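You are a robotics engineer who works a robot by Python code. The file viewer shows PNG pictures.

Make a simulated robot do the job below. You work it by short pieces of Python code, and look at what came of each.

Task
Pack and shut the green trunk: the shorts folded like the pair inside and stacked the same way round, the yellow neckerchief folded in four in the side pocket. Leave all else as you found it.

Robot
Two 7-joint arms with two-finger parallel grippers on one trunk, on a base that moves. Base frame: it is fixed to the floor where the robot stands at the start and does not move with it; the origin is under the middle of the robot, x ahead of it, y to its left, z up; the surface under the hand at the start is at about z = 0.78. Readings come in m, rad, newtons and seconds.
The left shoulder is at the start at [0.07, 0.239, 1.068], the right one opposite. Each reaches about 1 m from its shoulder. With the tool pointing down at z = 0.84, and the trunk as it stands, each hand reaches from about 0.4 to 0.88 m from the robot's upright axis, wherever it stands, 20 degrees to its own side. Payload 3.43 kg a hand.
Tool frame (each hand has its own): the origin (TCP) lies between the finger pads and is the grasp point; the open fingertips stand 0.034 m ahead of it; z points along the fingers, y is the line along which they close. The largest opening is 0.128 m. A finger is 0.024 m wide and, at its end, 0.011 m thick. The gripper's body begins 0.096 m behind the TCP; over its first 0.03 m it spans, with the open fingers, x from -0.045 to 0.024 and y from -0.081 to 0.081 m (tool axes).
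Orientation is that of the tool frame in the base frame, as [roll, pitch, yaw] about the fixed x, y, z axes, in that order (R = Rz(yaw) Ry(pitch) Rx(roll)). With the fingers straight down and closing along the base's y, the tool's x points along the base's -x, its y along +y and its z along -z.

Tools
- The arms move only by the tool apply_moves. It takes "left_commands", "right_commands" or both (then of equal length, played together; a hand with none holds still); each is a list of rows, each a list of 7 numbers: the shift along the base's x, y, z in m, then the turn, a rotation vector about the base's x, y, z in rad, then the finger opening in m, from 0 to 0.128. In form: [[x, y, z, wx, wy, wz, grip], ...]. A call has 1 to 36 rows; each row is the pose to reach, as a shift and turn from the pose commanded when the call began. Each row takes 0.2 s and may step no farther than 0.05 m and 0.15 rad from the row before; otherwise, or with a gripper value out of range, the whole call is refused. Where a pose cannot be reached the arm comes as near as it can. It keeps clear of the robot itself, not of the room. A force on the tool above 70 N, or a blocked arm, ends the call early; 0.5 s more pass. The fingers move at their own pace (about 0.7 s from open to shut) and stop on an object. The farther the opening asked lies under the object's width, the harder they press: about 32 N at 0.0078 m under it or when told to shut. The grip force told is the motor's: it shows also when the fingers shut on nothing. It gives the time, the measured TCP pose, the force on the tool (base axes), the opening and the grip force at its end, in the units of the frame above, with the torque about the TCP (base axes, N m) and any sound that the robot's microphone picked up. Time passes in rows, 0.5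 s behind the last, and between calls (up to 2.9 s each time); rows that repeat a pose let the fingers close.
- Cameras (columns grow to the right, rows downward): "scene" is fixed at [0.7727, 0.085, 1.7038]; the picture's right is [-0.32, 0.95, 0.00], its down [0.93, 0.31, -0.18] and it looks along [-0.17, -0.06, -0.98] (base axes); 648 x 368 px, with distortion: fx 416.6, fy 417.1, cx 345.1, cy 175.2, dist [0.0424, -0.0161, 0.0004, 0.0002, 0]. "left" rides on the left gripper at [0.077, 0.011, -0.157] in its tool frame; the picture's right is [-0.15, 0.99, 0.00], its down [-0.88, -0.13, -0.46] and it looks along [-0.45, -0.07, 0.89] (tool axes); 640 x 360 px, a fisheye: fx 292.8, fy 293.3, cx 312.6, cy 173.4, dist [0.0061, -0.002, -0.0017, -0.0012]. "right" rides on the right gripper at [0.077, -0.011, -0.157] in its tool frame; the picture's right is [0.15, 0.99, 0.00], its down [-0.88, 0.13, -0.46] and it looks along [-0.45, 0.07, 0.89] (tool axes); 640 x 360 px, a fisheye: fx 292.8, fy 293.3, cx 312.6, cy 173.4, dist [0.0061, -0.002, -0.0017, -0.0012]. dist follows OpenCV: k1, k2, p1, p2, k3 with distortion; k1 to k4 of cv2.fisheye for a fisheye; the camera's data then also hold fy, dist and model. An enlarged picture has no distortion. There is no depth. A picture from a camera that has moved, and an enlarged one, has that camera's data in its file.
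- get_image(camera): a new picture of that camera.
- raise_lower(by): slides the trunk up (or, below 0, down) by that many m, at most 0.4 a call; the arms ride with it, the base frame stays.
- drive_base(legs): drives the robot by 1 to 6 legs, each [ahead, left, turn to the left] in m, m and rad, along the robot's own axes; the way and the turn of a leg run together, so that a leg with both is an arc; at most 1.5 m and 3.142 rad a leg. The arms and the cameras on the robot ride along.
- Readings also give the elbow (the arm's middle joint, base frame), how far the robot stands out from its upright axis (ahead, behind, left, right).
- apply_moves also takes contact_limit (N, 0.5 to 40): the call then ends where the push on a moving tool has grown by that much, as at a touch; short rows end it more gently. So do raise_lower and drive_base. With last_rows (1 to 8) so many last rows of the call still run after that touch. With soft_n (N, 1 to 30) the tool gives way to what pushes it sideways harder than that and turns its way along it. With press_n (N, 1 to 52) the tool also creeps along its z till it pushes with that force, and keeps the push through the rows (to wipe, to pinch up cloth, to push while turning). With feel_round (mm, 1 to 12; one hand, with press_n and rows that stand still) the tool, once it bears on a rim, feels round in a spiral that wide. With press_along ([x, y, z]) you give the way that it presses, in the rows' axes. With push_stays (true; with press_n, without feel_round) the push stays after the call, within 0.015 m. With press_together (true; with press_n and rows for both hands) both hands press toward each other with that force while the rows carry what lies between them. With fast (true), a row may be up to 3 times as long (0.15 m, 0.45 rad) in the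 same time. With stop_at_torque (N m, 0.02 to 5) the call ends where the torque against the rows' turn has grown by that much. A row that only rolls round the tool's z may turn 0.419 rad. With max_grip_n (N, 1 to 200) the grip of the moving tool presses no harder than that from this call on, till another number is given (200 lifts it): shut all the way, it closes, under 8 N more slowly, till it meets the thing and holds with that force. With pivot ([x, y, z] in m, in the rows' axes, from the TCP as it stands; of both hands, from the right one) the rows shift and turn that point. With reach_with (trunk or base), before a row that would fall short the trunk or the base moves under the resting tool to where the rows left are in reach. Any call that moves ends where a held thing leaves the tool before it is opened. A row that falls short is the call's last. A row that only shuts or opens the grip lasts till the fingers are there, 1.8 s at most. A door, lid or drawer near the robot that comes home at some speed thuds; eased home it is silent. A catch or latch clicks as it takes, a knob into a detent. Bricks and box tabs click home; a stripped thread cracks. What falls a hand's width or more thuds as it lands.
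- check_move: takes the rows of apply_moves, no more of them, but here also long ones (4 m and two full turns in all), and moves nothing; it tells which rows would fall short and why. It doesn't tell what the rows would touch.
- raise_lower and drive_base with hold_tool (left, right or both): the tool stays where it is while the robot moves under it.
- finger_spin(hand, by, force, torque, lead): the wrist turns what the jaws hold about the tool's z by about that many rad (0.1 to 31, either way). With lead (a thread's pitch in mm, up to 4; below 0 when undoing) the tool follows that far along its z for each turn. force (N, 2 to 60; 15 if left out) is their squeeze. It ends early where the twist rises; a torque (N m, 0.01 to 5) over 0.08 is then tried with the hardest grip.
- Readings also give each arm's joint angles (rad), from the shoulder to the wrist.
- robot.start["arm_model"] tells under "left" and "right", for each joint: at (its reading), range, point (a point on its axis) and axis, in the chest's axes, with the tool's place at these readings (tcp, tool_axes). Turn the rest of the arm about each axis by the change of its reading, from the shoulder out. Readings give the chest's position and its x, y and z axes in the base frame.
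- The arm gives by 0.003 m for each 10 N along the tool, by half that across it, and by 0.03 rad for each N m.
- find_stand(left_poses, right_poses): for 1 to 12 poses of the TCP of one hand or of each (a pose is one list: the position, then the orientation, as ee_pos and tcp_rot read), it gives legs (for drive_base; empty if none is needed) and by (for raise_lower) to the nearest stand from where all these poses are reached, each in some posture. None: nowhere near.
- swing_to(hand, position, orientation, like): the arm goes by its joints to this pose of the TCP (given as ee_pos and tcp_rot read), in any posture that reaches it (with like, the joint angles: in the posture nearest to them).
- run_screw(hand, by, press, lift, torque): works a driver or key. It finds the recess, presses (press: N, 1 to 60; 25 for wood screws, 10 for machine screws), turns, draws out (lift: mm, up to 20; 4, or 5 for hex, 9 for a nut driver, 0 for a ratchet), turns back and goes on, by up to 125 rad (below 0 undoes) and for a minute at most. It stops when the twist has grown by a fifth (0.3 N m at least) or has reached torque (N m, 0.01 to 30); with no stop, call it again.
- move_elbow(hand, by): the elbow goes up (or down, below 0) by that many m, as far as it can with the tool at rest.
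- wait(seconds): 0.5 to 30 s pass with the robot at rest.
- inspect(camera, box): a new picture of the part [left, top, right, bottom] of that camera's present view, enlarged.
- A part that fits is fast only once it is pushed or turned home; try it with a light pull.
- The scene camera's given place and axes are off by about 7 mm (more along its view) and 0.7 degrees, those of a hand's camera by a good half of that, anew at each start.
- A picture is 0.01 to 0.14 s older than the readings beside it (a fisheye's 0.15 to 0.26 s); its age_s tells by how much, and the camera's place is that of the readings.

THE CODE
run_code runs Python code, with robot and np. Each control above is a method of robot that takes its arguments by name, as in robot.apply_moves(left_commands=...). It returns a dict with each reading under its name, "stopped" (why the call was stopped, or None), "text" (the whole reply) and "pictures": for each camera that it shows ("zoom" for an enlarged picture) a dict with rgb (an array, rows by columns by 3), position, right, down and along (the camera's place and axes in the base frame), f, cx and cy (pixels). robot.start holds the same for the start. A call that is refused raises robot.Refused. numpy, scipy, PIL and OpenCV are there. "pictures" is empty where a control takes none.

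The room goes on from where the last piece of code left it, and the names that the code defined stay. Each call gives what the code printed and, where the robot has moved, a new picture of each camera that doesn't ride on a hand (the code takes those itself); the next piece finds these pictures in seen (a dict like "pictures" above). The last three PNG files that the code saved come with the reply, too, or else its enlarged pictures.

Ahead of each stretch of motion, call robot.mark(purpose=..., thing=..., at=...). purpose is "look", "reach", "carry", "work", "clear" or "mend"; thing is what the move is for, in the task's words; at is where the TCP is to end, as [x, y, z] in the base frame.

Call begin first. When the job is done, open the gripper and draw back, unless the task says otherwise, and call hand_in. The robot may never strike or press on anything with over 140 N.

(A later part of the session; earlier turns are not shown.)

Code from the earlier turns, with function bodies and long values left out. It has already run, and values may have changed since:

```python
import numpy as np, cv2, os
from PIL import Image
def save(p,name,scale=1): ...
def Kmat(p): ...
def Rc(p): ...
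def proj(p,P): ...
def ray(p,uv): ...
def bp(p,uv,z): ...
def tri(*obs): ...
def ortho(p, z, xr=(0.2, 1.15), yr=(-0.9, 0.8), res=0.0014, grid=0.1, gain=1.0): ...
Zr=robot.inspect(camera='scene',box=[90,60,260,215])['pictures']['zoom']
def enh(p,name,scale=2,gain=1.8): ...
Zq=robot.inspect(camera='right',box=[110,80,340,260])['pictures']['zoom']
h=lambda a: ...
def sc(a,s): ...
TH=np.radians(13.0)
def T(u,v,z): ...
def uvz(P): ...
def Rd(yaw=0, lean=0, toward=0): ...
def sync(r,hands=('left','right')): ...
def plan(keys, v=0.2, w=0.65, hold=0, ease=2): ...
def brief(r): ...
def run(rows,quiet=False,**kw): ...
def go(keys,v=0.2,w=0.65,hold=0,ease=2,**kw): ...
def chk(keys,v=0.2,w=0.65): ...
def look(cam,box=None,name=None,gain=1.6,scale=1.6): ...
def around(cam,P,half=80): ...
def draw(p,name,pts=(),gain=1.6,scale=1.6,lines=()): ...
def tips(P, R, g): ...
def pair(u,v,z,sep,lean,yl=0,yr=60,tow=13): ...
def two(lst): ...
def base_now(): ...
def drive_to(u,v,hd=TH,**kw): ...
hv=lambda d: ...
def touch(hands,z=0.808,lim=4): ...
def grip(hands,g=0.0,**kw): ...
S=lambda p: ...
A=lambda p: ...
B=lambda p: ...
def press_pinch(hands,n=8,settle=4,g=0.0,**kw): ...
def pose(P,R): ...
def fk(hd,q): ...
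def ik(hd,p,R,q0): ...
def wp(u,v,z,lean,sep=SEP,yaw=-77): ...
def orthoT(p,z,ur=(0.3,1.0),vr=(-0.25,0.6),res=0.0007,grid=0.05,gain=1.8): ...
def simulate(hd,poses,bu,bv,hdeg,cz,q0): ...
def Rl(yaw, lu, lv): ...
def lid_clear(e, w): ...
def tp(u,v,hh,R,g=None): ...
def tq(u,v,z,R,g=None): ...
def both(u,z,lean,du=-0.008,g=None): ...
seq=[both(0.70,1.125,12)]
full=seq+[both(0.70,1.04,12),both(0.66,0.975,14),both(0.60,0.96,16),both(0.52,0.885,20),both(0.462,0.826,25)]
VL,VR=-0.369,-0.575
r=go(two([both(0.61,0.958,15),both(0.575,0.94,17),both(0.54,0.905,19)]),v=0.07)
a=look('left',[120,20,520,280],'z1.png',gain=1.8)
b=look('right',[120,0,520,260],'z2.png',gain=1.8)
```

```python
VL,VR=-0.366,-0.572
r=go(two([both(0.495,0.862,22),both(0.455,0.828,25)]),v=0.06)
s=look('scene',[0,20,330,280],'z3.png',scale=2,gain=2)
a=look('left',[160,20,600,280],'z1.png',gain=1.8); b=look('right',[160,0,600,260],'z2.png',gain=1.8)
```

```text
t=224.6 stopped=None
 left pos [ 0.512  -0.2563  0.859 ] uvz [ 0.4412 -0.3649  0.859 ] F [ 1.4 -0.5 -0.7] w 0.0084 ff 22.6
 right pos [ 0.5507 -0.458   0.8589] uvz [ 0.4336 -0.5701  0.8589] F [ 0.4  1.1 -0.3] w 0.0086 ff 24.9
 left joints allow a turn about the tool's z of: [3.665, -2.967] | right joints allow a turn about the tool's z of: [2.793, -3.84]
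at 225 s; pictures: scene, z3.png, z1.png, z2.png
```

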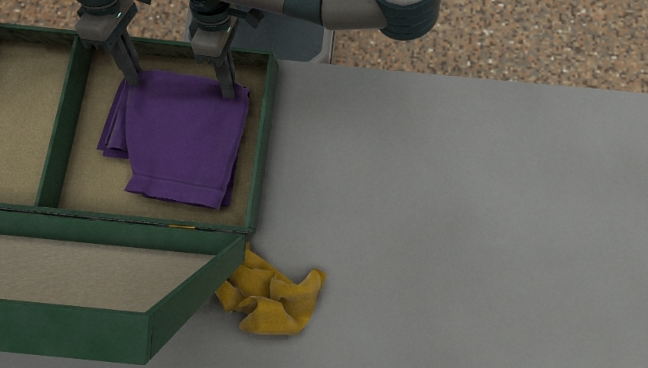

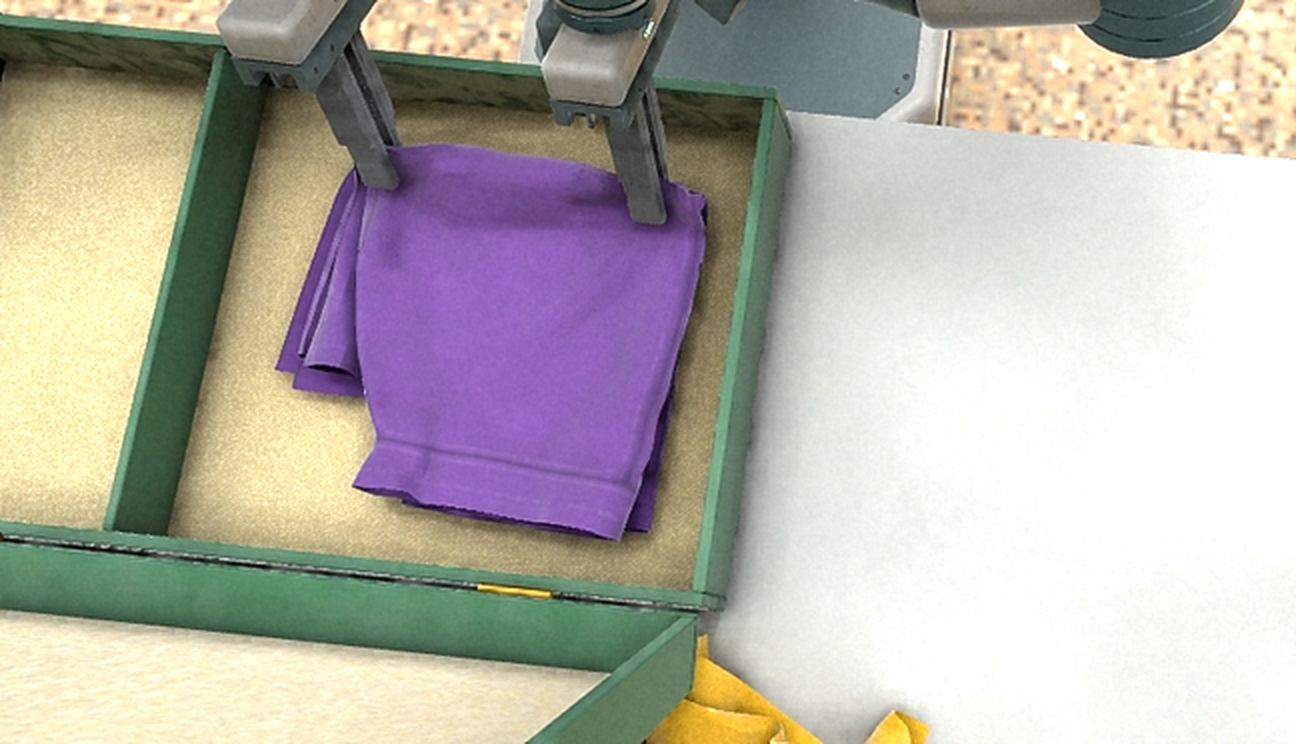

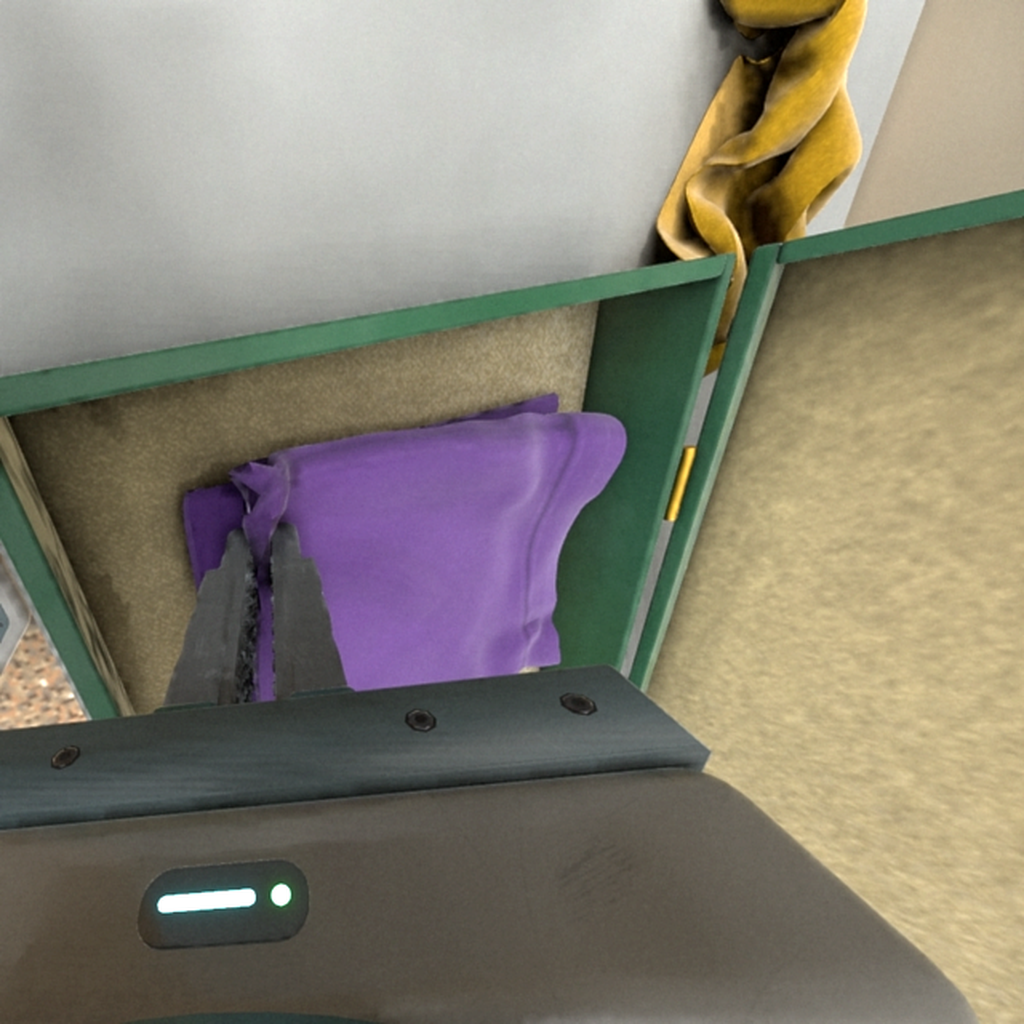

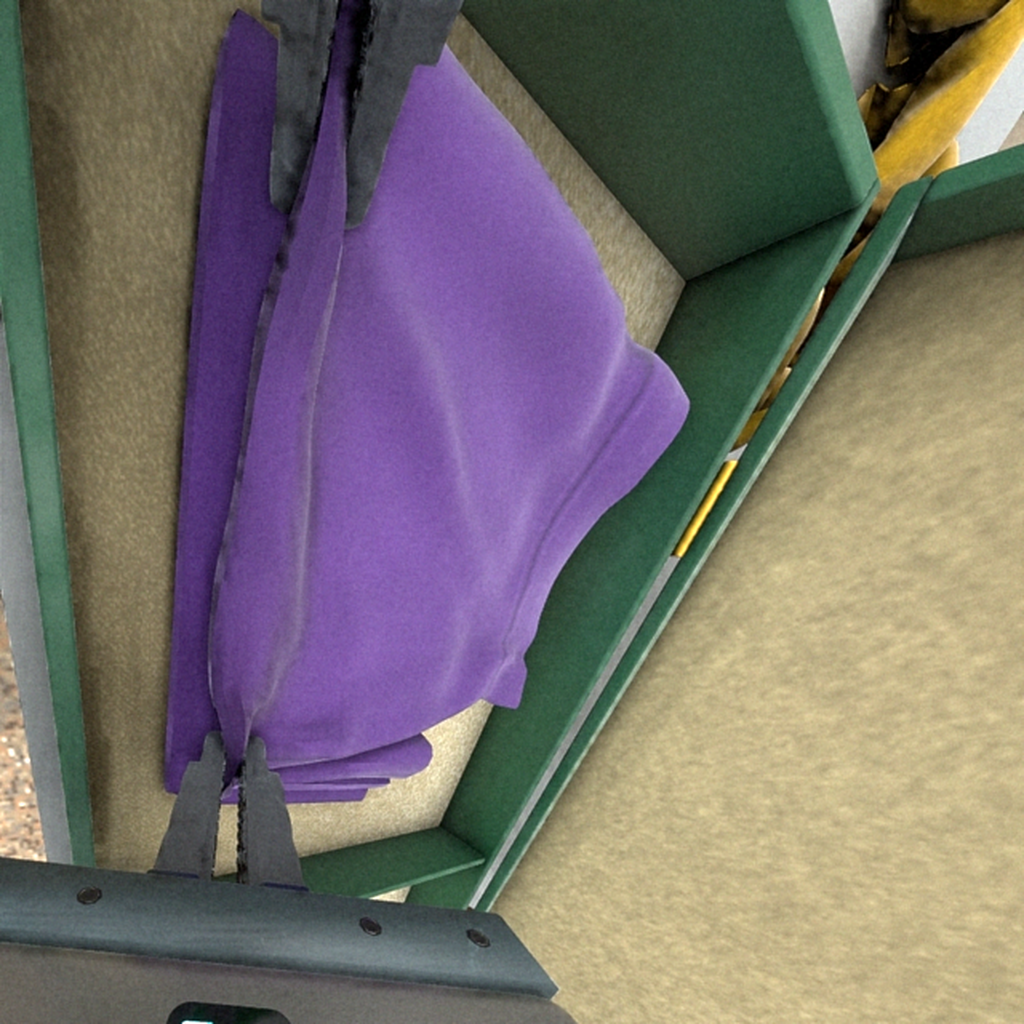

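```python
robot.mark(purpose='clear',thing='shorts',at=list(T(0.43,-0.57,0.99)))
grip(['left','right'],0.034,quiet=True)
r=go(two([both(0.436,0.852,23),both(0.43,0.895,18),both(0.44,0.96,8)]),v=0.1)
s=look('scene',[60,30,300,240],'z3.png',scale=2,gain=2)
a=look('left',[160,20,600,280],'z1.png',gain=1.8); b=look('right',[160,0,600,260],'z2.png',gain=1.8)
```

```text
t=228.0 stopped=None
 left pos [ 0.5066 -0.2582  0.9931] uvz [ 0.4355 -0.3655  0.9931] F [ 0.3 -0.3 -0.5] w 0.0342 ff 0.1
 right pos [ 0.5449 -0.4599  0.9936] uvz [ 0.4275 -0.5707  0.9936] F [-0.8 -0.1 -0.2] w 0.0336 ff 0.1
 left joints allow a turn about the tool's z of: [2.967, -3.142] | right joints allow a turn about the tool's z of: [3.491, -3.142]
at 228 s; pictures: scene, z3.png, z1.png, z2.png
```

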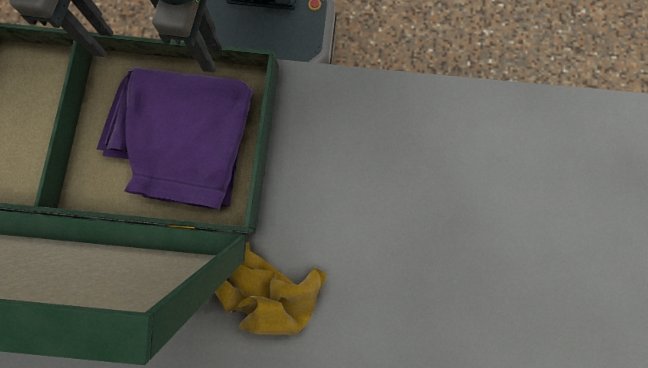

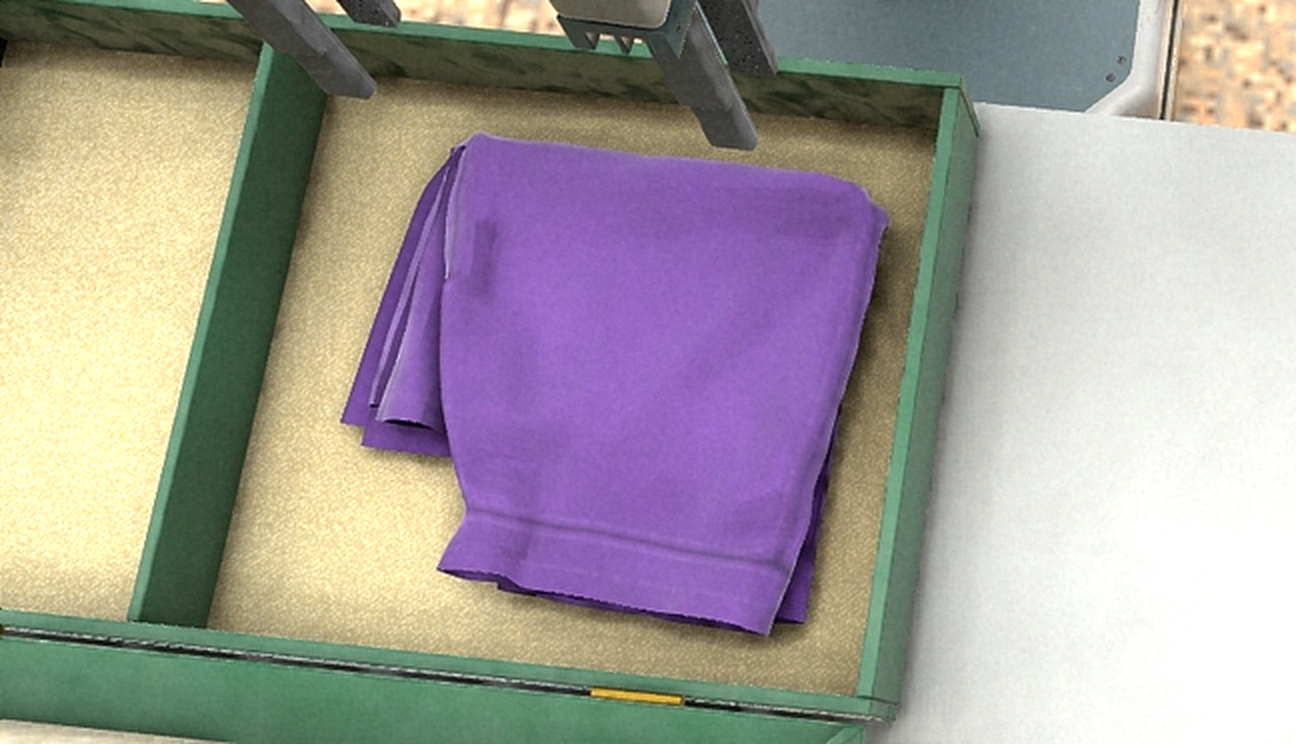

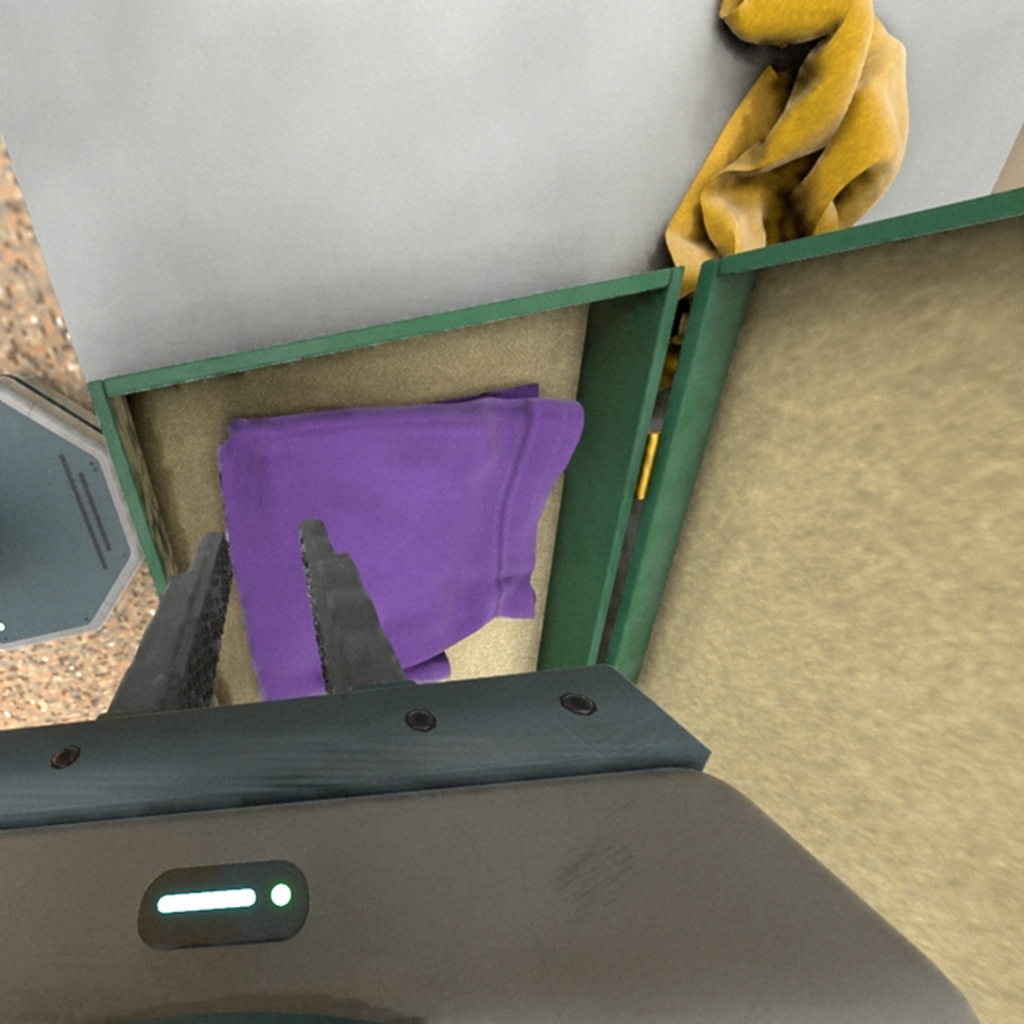

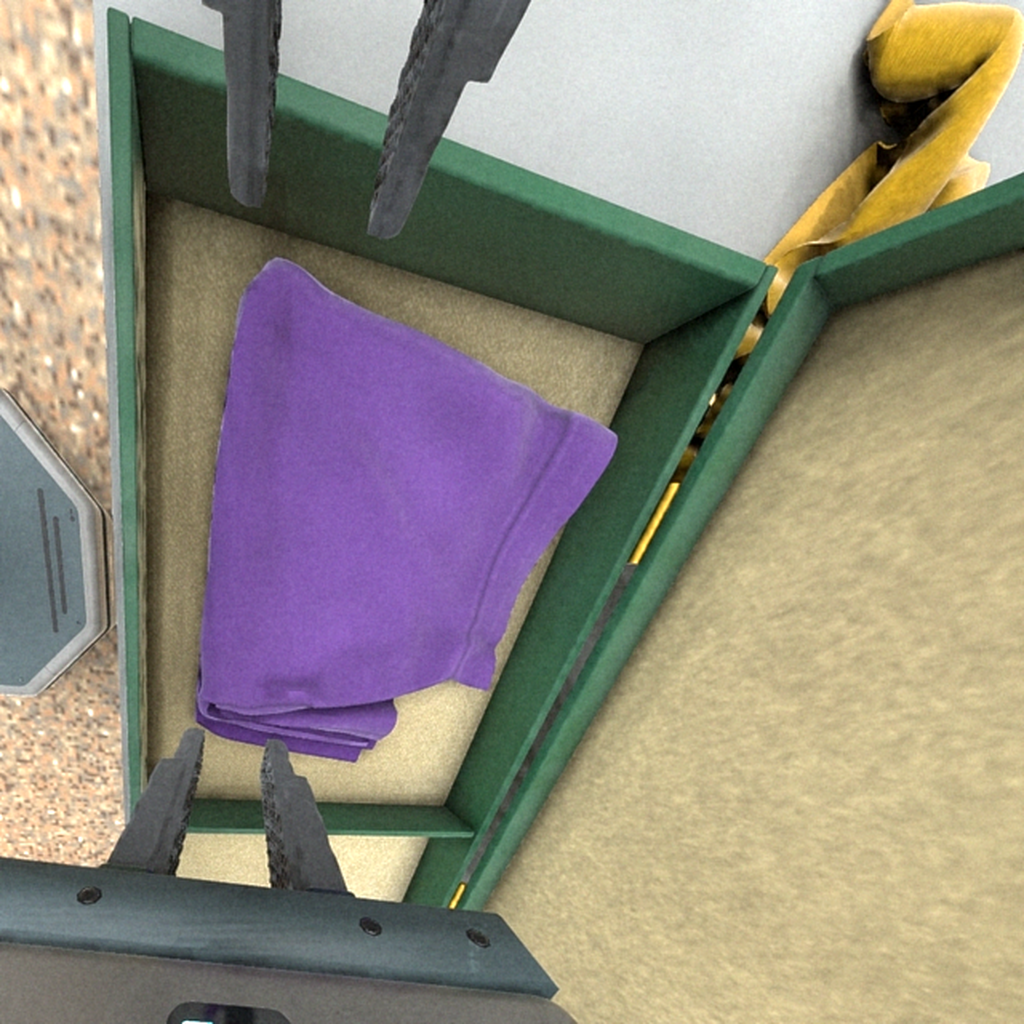

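```python
S=lambda p:(s,sc(p,2)); A=lambda p:(a,sc(p,1.6)); B=lambda p:(b,sc(p,1.6))
for n,o in [('waist/centre',[S((770,633)),A((583,412)),B((617,437))]),('waist/outer',[S((440,570)),A((535,616)),B((489,689))]),('band/outer',[S((467,508)),A((497,616)),B((455,680))]),('fold/outer',[S((477,137)),B((203,697))]),('fold/centre',[S((885,215)),A((232,421)),B((272,262))]),('hem',[S((372,405)),B((374,745))]),('ref hem',[S((342,421)),B((357,761))]),('ref waist/centre',[S((806,622)),A((538,385))])]:
    X,e=tri(*o); print(n,uvz(X),np.round(e,4))
s_done=s
s=look('scene',[205,230,335,345],'z3.png',scale=2.2,gain=1.8)
a=look('left',around('left',T(0.87,-0.23,0.8),70),'z1.png',gain=1.5)
Image.fromarray(orthoT(s,0.79,ur=(0.72,1.0),vr=(-0.42,-0.08),res=0.0003,gain=1.8)).save('o.png')
```

```text
waist/centre [ 0.7064 -0.3606  0.8347] [0.0006 0.0021 0.0018]
waist/outer [ 0.6892 -0.5498  0.8357] [0.0086 0.0053 0.0038]
band/outer [ 0.6515 -0.5432  0.8325] [0.0083 0.0069 0.0019]
fold/outer [ 0.419  -0.5771  0.8474] [0.0061 0.0061]
fold/centre [ 0.4408 -0.3231  0.8304] [0.0068 0.0081 0.002 ]
hem [ 0.5918 -0.6165  0.8315] [0.0052 0.0052]
ref hem [ 0.5972 -0.6505  0.7997] [0.0069 0.0069]
ref waist/centre [ 0.6945 -0.3439  0.8041] [0.0047 0.0047]
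at 228 s; pictures: z3.png, z1.png, o.png
```

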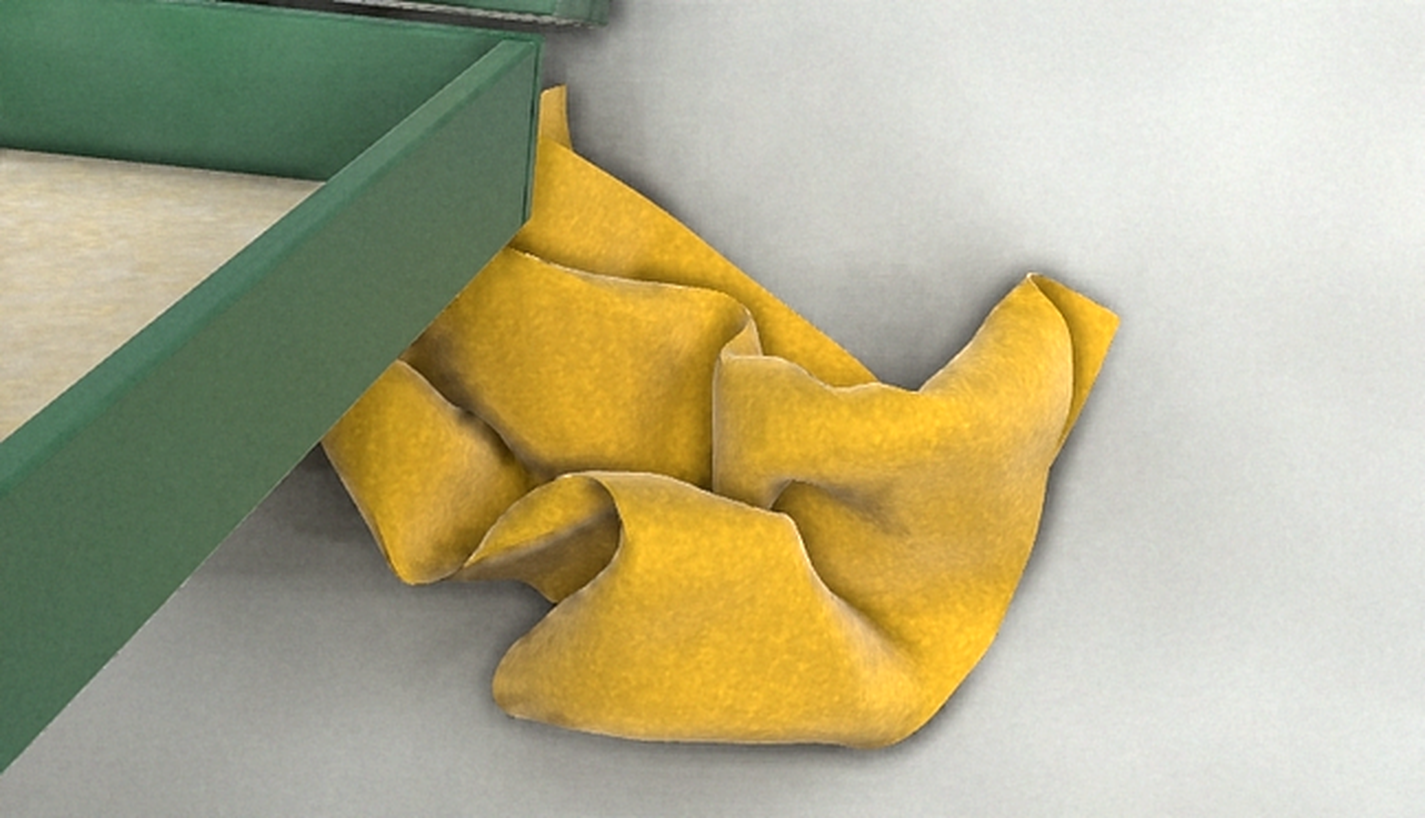

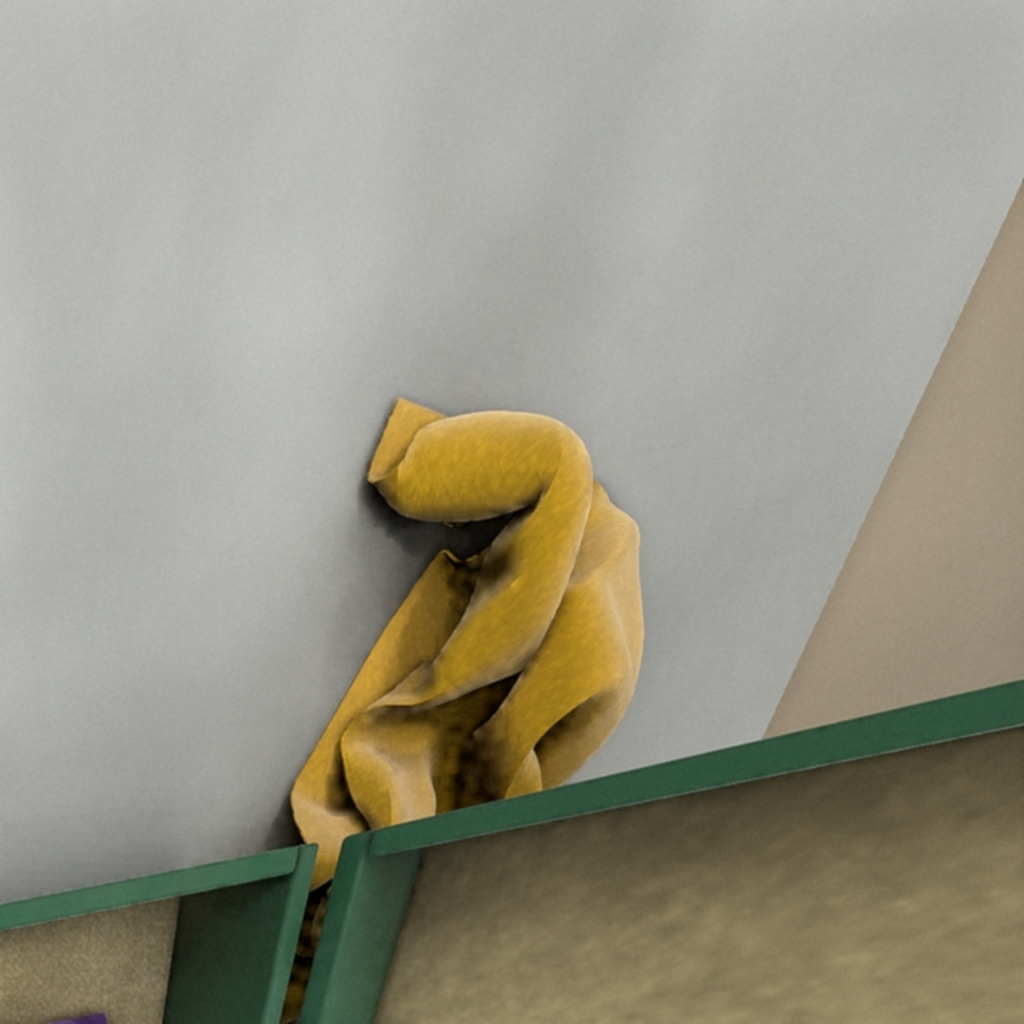

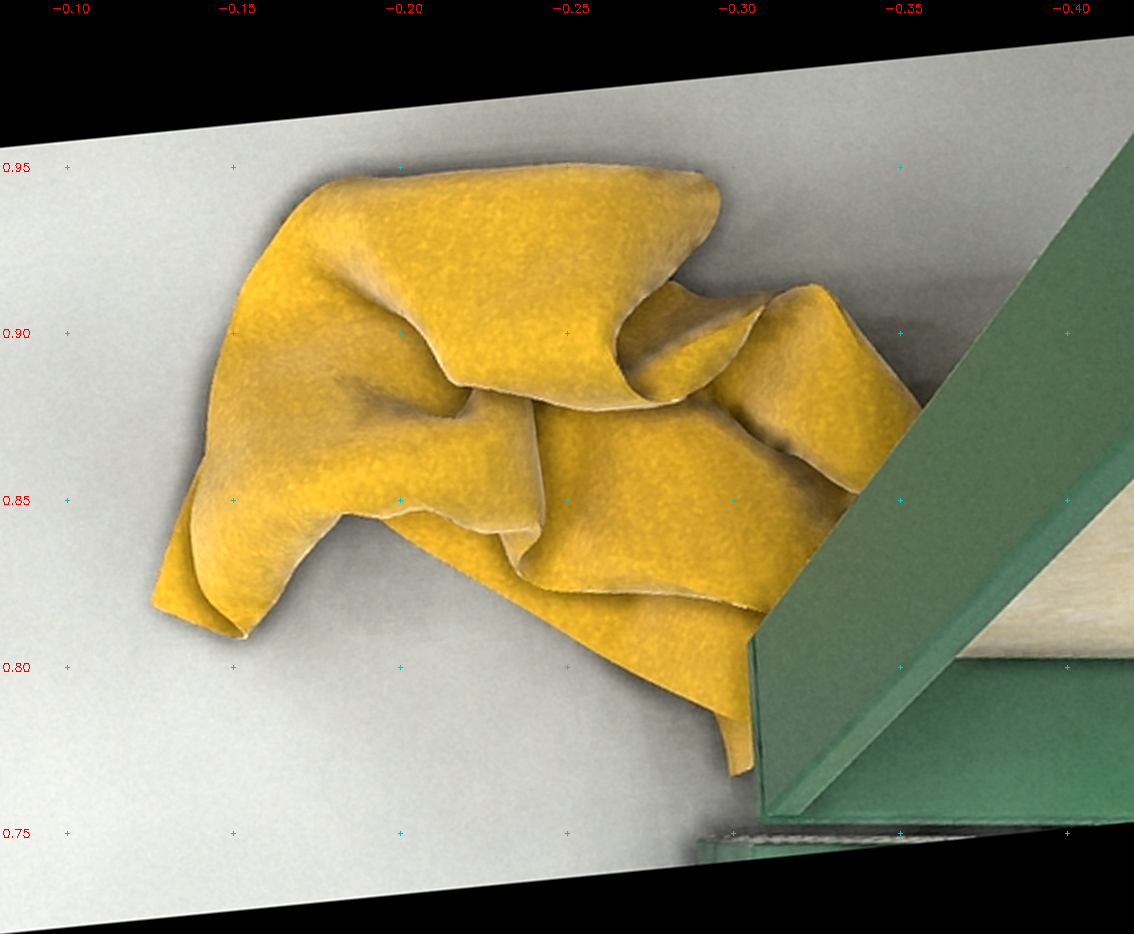

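```python
robot.mark(purpose='reach',thing='yellow neckerchief',at=list(T(0.83,-0.145,0.82)))
r=drive_to(0.06,-0.02,TH)
keys={'right':[(T(0.70,-0.12,0.97),Rd(-40,4,13),0.045),(T(0.828,-0.143,0.89),Rd(-5),0.05)],
      'left':[(T(0.53,0.2,0.99),Rd(-55),None),(T(0.50,0.33,0.98),Rd(-25),0.04)]}
chk(keys)
for o in simulate('right',[k[:2] for k in keys['right']]+[(T(0.828,-0.143,0.818),Rd(-5))],0.06,-0.02,0,r['chest position'][2],r['right_joint angles']): print('elbow',o[2].round(2),'wrist',o[3].round(2),'lid %.2f'%lid_clear(o[2],o[3]))
```

```text
t=231.2 stopped=None
 left pos [0.4942 0.2332 0.9931] uvz [0.534  0.1161 0.9931] F [ 0.   0.1 -0.2] w 0.0342 ff 0.1
 right pos [0.5388 0.0324 0.9939] uvz [ 0.5323 -0.0896  0.9939] F [-0.8 -0.3 -0.2] w 0.0336 ff 0.0
base uv [ 0.0514 -0.0207] 14.438536437296746
12 rows: every row is in reach
elbow [ 0.51 -0.41  1.19] wrist [ 0.68 -0.12  1.21] lid 0.22
elbow [ 0.55 -0.33  1.12] wrist [ 0.83 -0.14  1.13] lid 0.11
elbow [ 0.55 -0.33  1.08] wrist [ 0.83 -0.14  1.05] lid 0.10
at 231 s; pictures: scene
```

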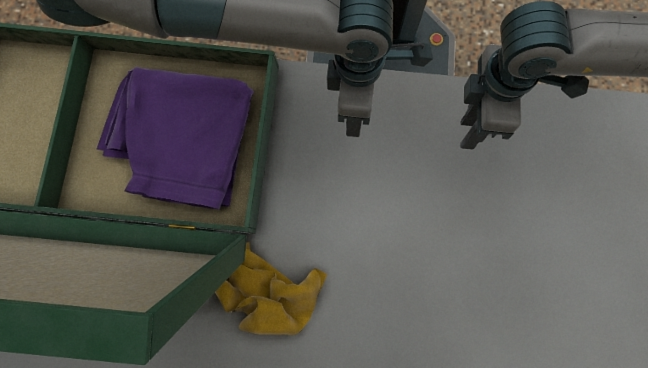

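```python
r=go(keys,v=0.17)
b=look('right',around('right',T(0.83,-0.16,0.79),120))
draw(b,'z2.png',[T(0.819,-0.126,0.783)],lines=tips(T(0.828,-0.143,0.816),Rd(-5),0.05),gain=1.5)
```

```text
t=235.1 stopped=None
 left pos [0.4134 0.4342 0.9799] uvz [0.5005 0.3301 0.9799] F [ 0.5  0.  -0.1] w 0.0384 ff 0.0
 right pos [0.839  0.0467 0.8899] uvz [ 0.828  -0.1432  0.8899] F [-0.3  0.8  0.7] w 0.0506 ff 0.0
 left joints allow a turn about the tool's z of: [3.316, -2.618] | right joints allow a turn about the tool's z of: [5.236, -0.873]
at 235 s; pictures: scene, z2.png
```

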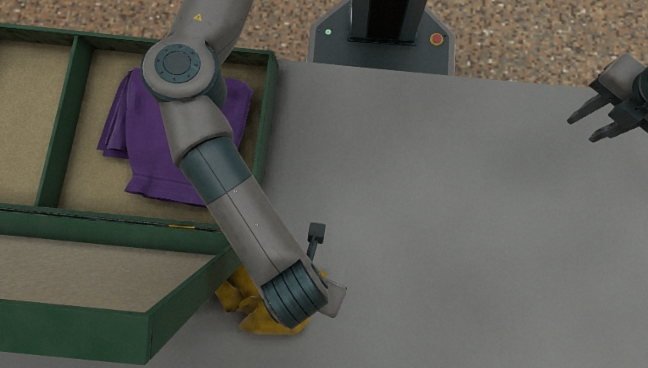

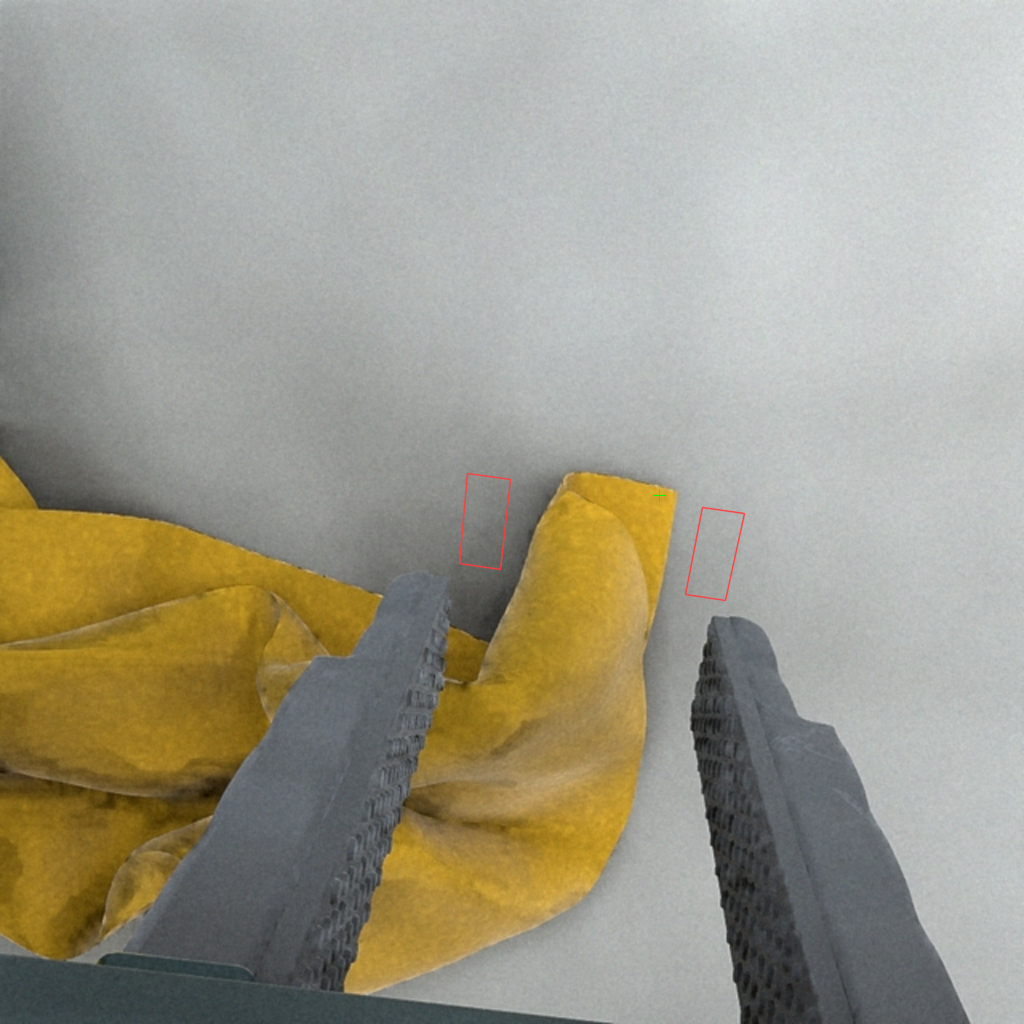

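```python
c1=bp(b,sc((677,490),1.6),0.782); c2=bp(b,sc((570,475),1.6),0.785); print(uvz(c1),uvz(c2))
g=(c1+c2)/2+hv(-5)*0.011-hv(85)*0.007; print(uvz(g))
r=go({'right':[(np.r_[g[:2],0.85],None,0.038),(np.r_[g[:2],0.821],None,None)]},v=0.1,quiet=True)
robot.mark(purpose='work',thing='yellow neckerchief',at=[g[0],g[1],0.815])
r=press_pinch(['right'],7,5)
b=look('right',around('right',np.r_[g[:2],0.79],120),'z2.png',gain=1.5)
```

```text
[ 0.8189 -0.1213  0.782 ] [ 0.8098 -0.1475  0.785 ]
[ 0.8226 -0.1445  0.7835]
 resync right off [ 0.0017 -0.0006 -0.0051]
t=238.7 stopped=None
 left pos [0.4129 0.4341 0.9798] uvz [0.5    0.3301 0.9798] F [0.2 0.1 0.4] w 0.0384 ff 0.1
 right pos [0.8357 0.0437 0.8159] uvz [ 0.8241 -0.1454  0.8159] F [0.9 0.5 7.2] w 0.0020 ff 31.8
 right joints allow a turn about the tool's z of: [5.061, -0.873]
at 239 s; pictures: scene, z2.png
```

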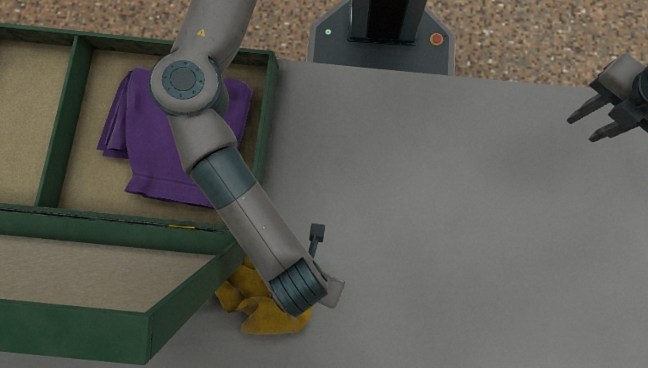

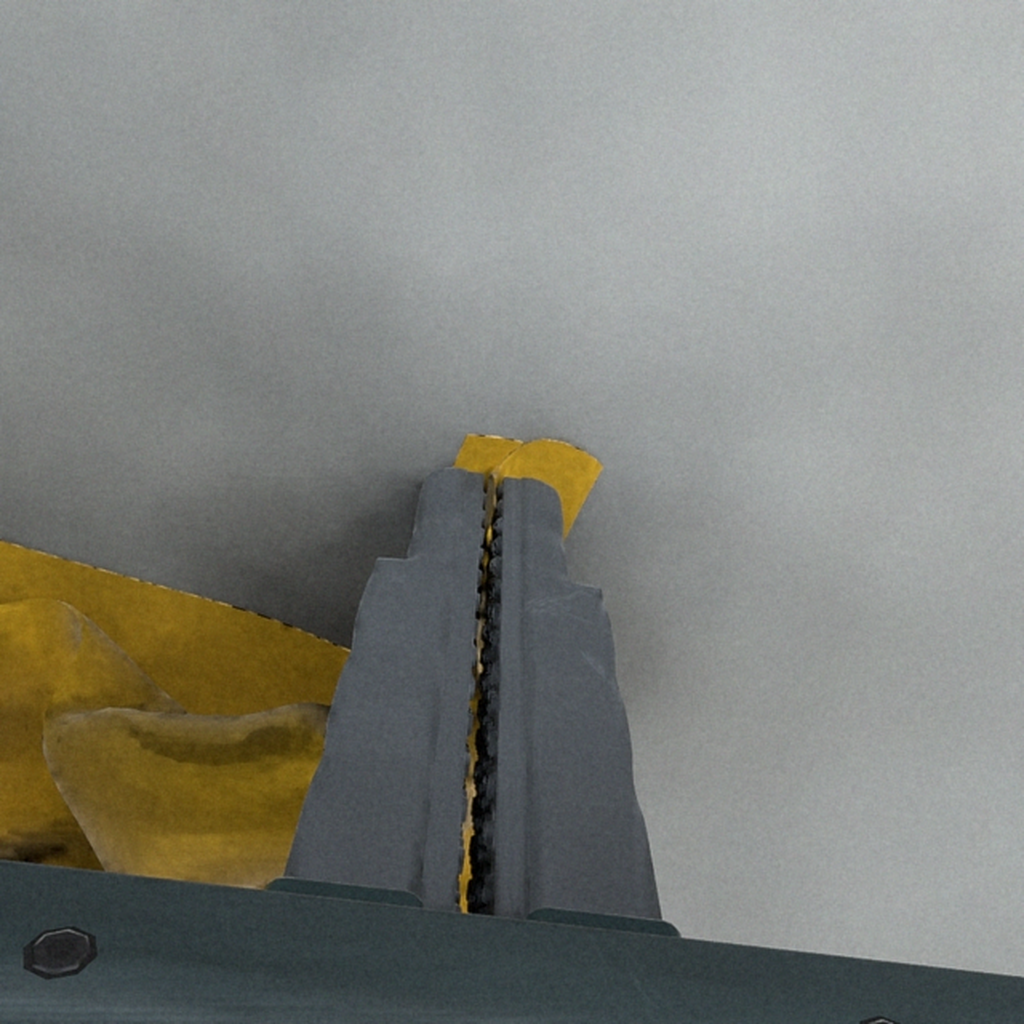

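```python
robot.mark(purpose='work',thing='yellow neckerchief',at=list(T(0.68,0.06,1.33)))
keys={'right':[(T(0.815,-0.10,0.84),None,None),(T(0.78,0.04,0.90),Rd(0,8,30),None),(T(0.72,0.09,1.10),Rd(5,18,25),None),(T(0.68,0.06,1.33),Rd(10,30,20),None)]}
chk(keys,v=0.16); r=go(keys,v=0.16,hold=3)
s=look('scene',[300,60,600,330],'z3.png',scale=2,gain=1.6)
b=look('right',[140,20,500,280],'z2.png',gain=1.5); a=look('left',[0,0,640,360],'z1.png',gain=1.5)
```

```text
23 rows: every row is in reach
 resync right off [-0.0019  0.0005 -0.0036]
t=244.7 stopped=None
 left pos [0.413  0.4341 0.9798] uvz [0.5001 0.3301 0.9798] F [0.2 0.  0.3] w 0.0384 ff 0.1
 right pos [0.6472 0.2119 1.3264] uvz [0.6783 0.0609 1.3264] F [-0.9  0.1 -0.5] w 0.0020 ff 32.5
 right joints allow a turn about the tool's z of: [5.061, -0.873]
at 246 s; pictures: scene, z3.png, z2.png, z1.png
```

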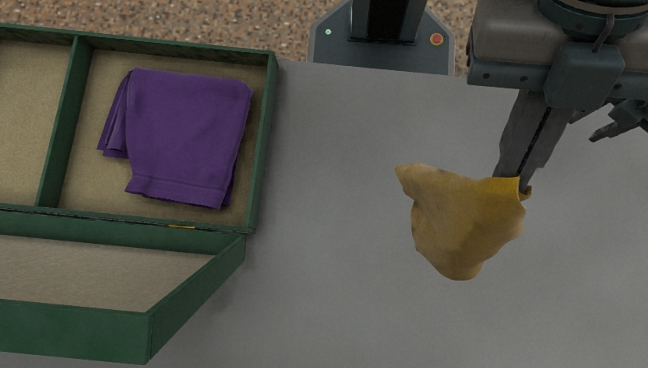

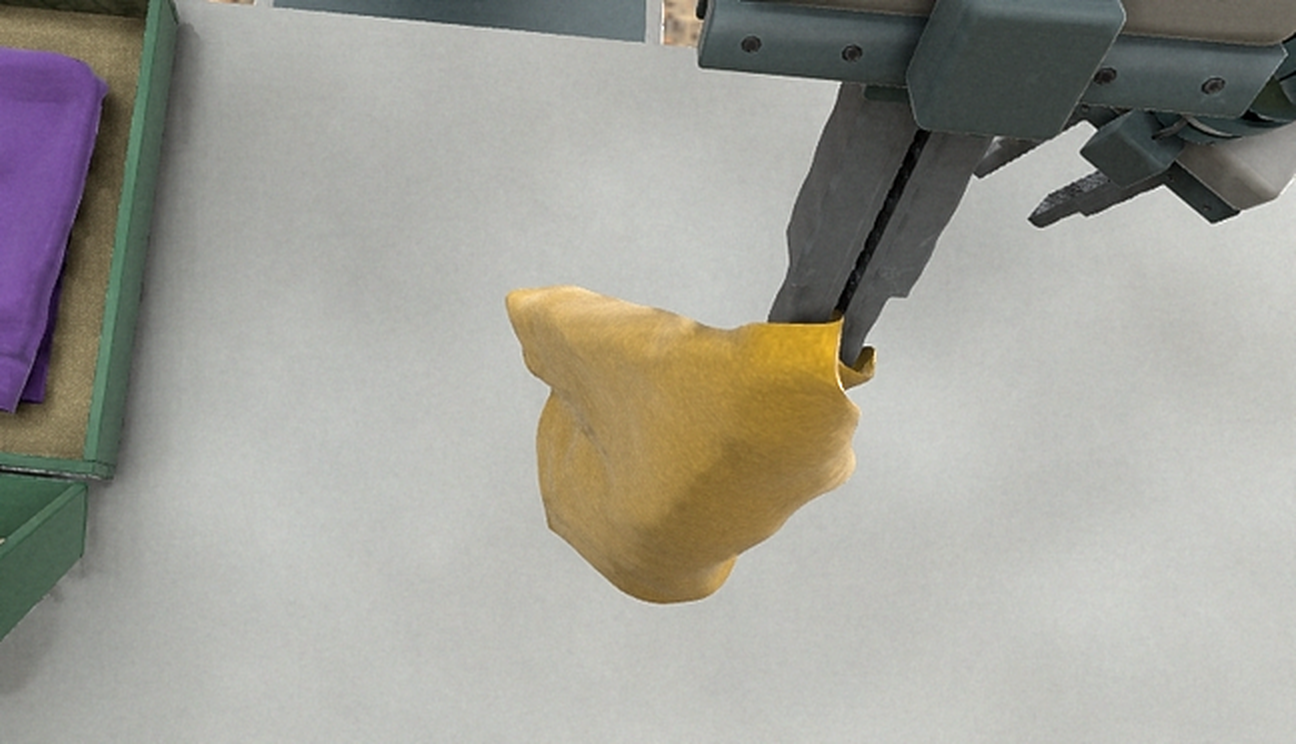

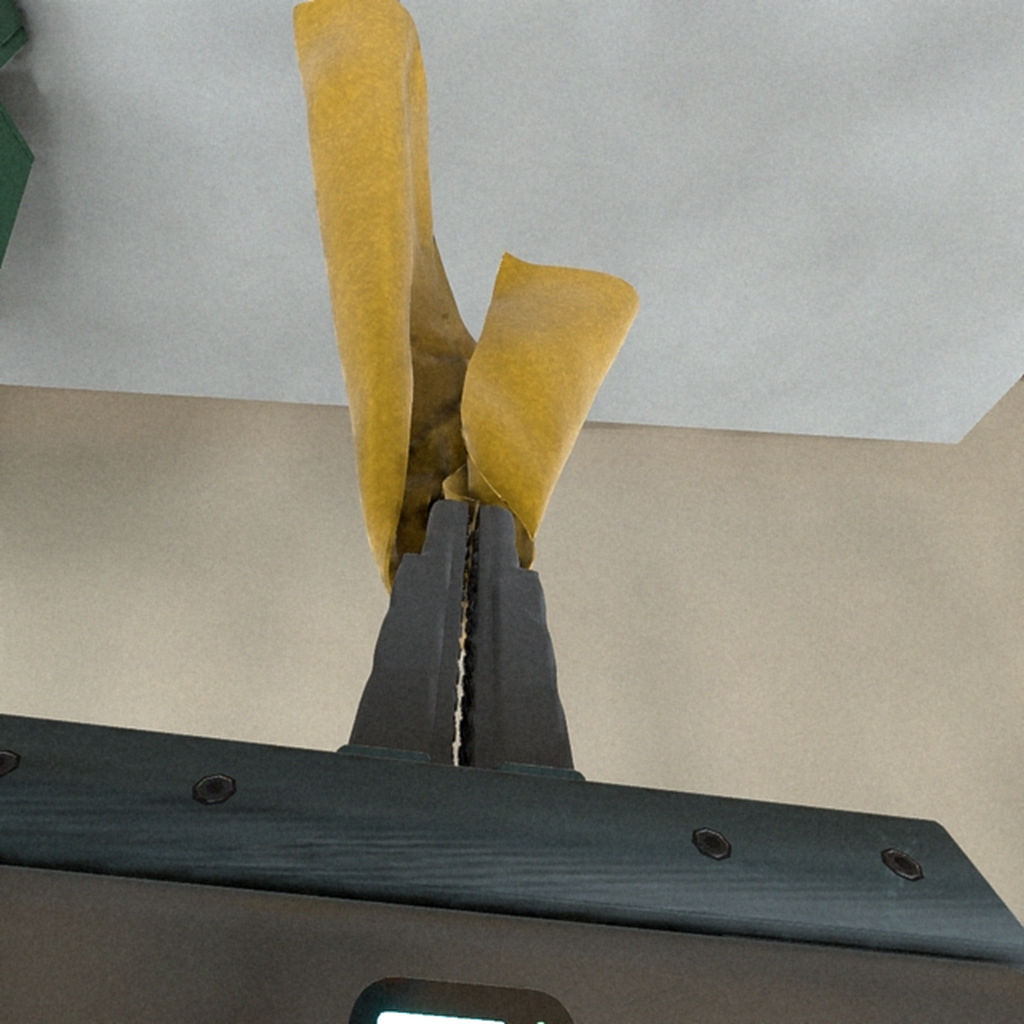

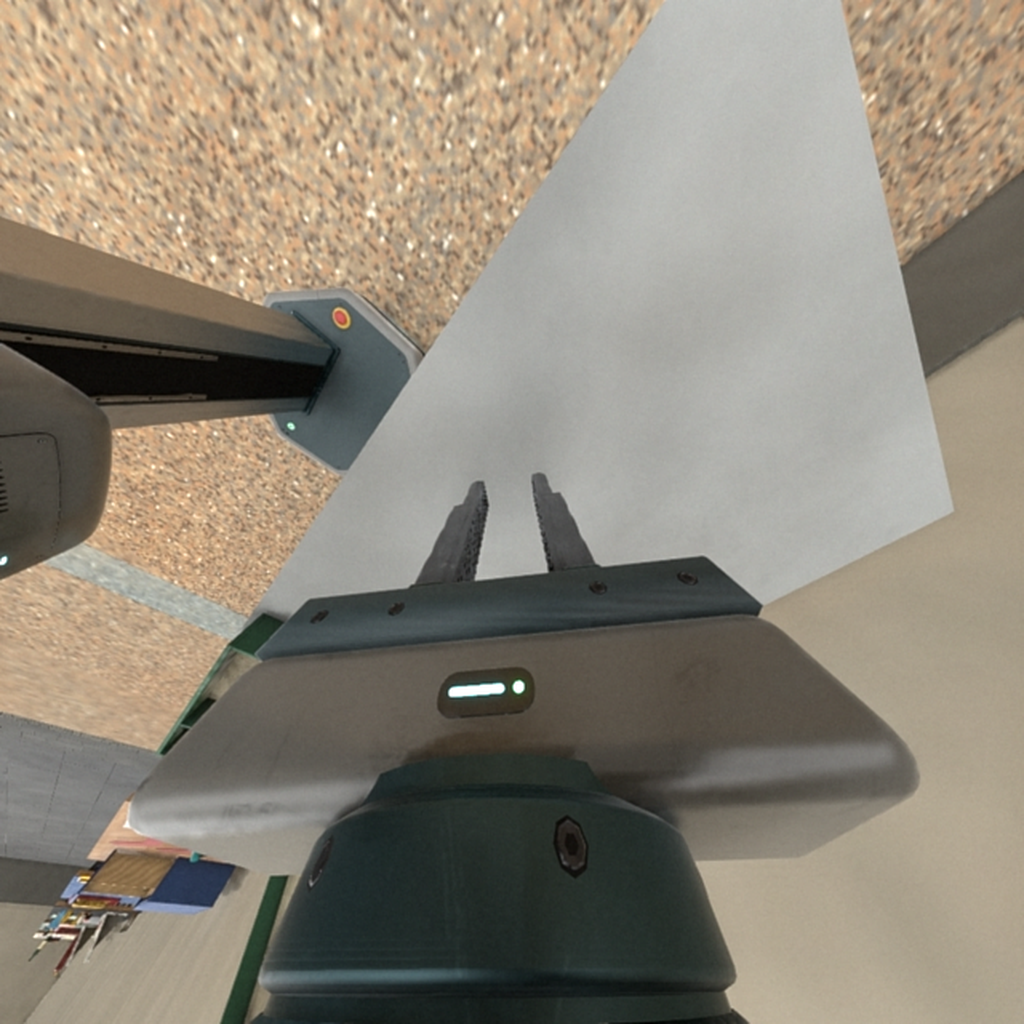

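```python
robot.mark(purpose='carry',thing='yellow neckerchief',at=list(T(0.83,0.0,0.84)))
keys={'right':[(T(0.50,0.05,1.32),Rd(10,30,15),None),(T(0.385,0.04,1.28),Rd(10,28,13),None),(T(0.43,0.04,1.19),Rd(10,24,13),None),(T(0.62,0.02,1.0),Rd(10,18,13),None),(T(0.78,0.0,0.865),Rd(10,15,13),None),(T(0.85,0.0,0.84),Rd(10,15,13),None)]}
chk(keys,v=0.19); r=go(keys,v=0.19)
s=look('scene',[290,60,560,340]); Image.fromarray(orthoT(s,0.783,vr=(-0.25,0.35),gain=1.5)).save('o.png')
b=look('right',[0,0,640,360],'z2.png',gain=1.5); a=look('left',[0,0,640,360],'z1.png',gain=1.5)
```

```text
28 rows: every row is in reach
t=251.7 stopped=None
 left pos [0.413  0.434  0.9799] uvz [0.5    0.33   0.9799] F [ 0.2  0.1 -0.2] w 0.0384 ff 0.1
 right pos [0.828  0.1908 0.8401] uvz [ 0.8497 -0.0003  0.8401] F [-1.5  0.2  0. ] w 0.0020 ff 31.8
 right joints allow a turn about the tool's z of: [5.061, -0.698]
at 252 s; pictures: scene, o.png, z2.png, z1.png
```

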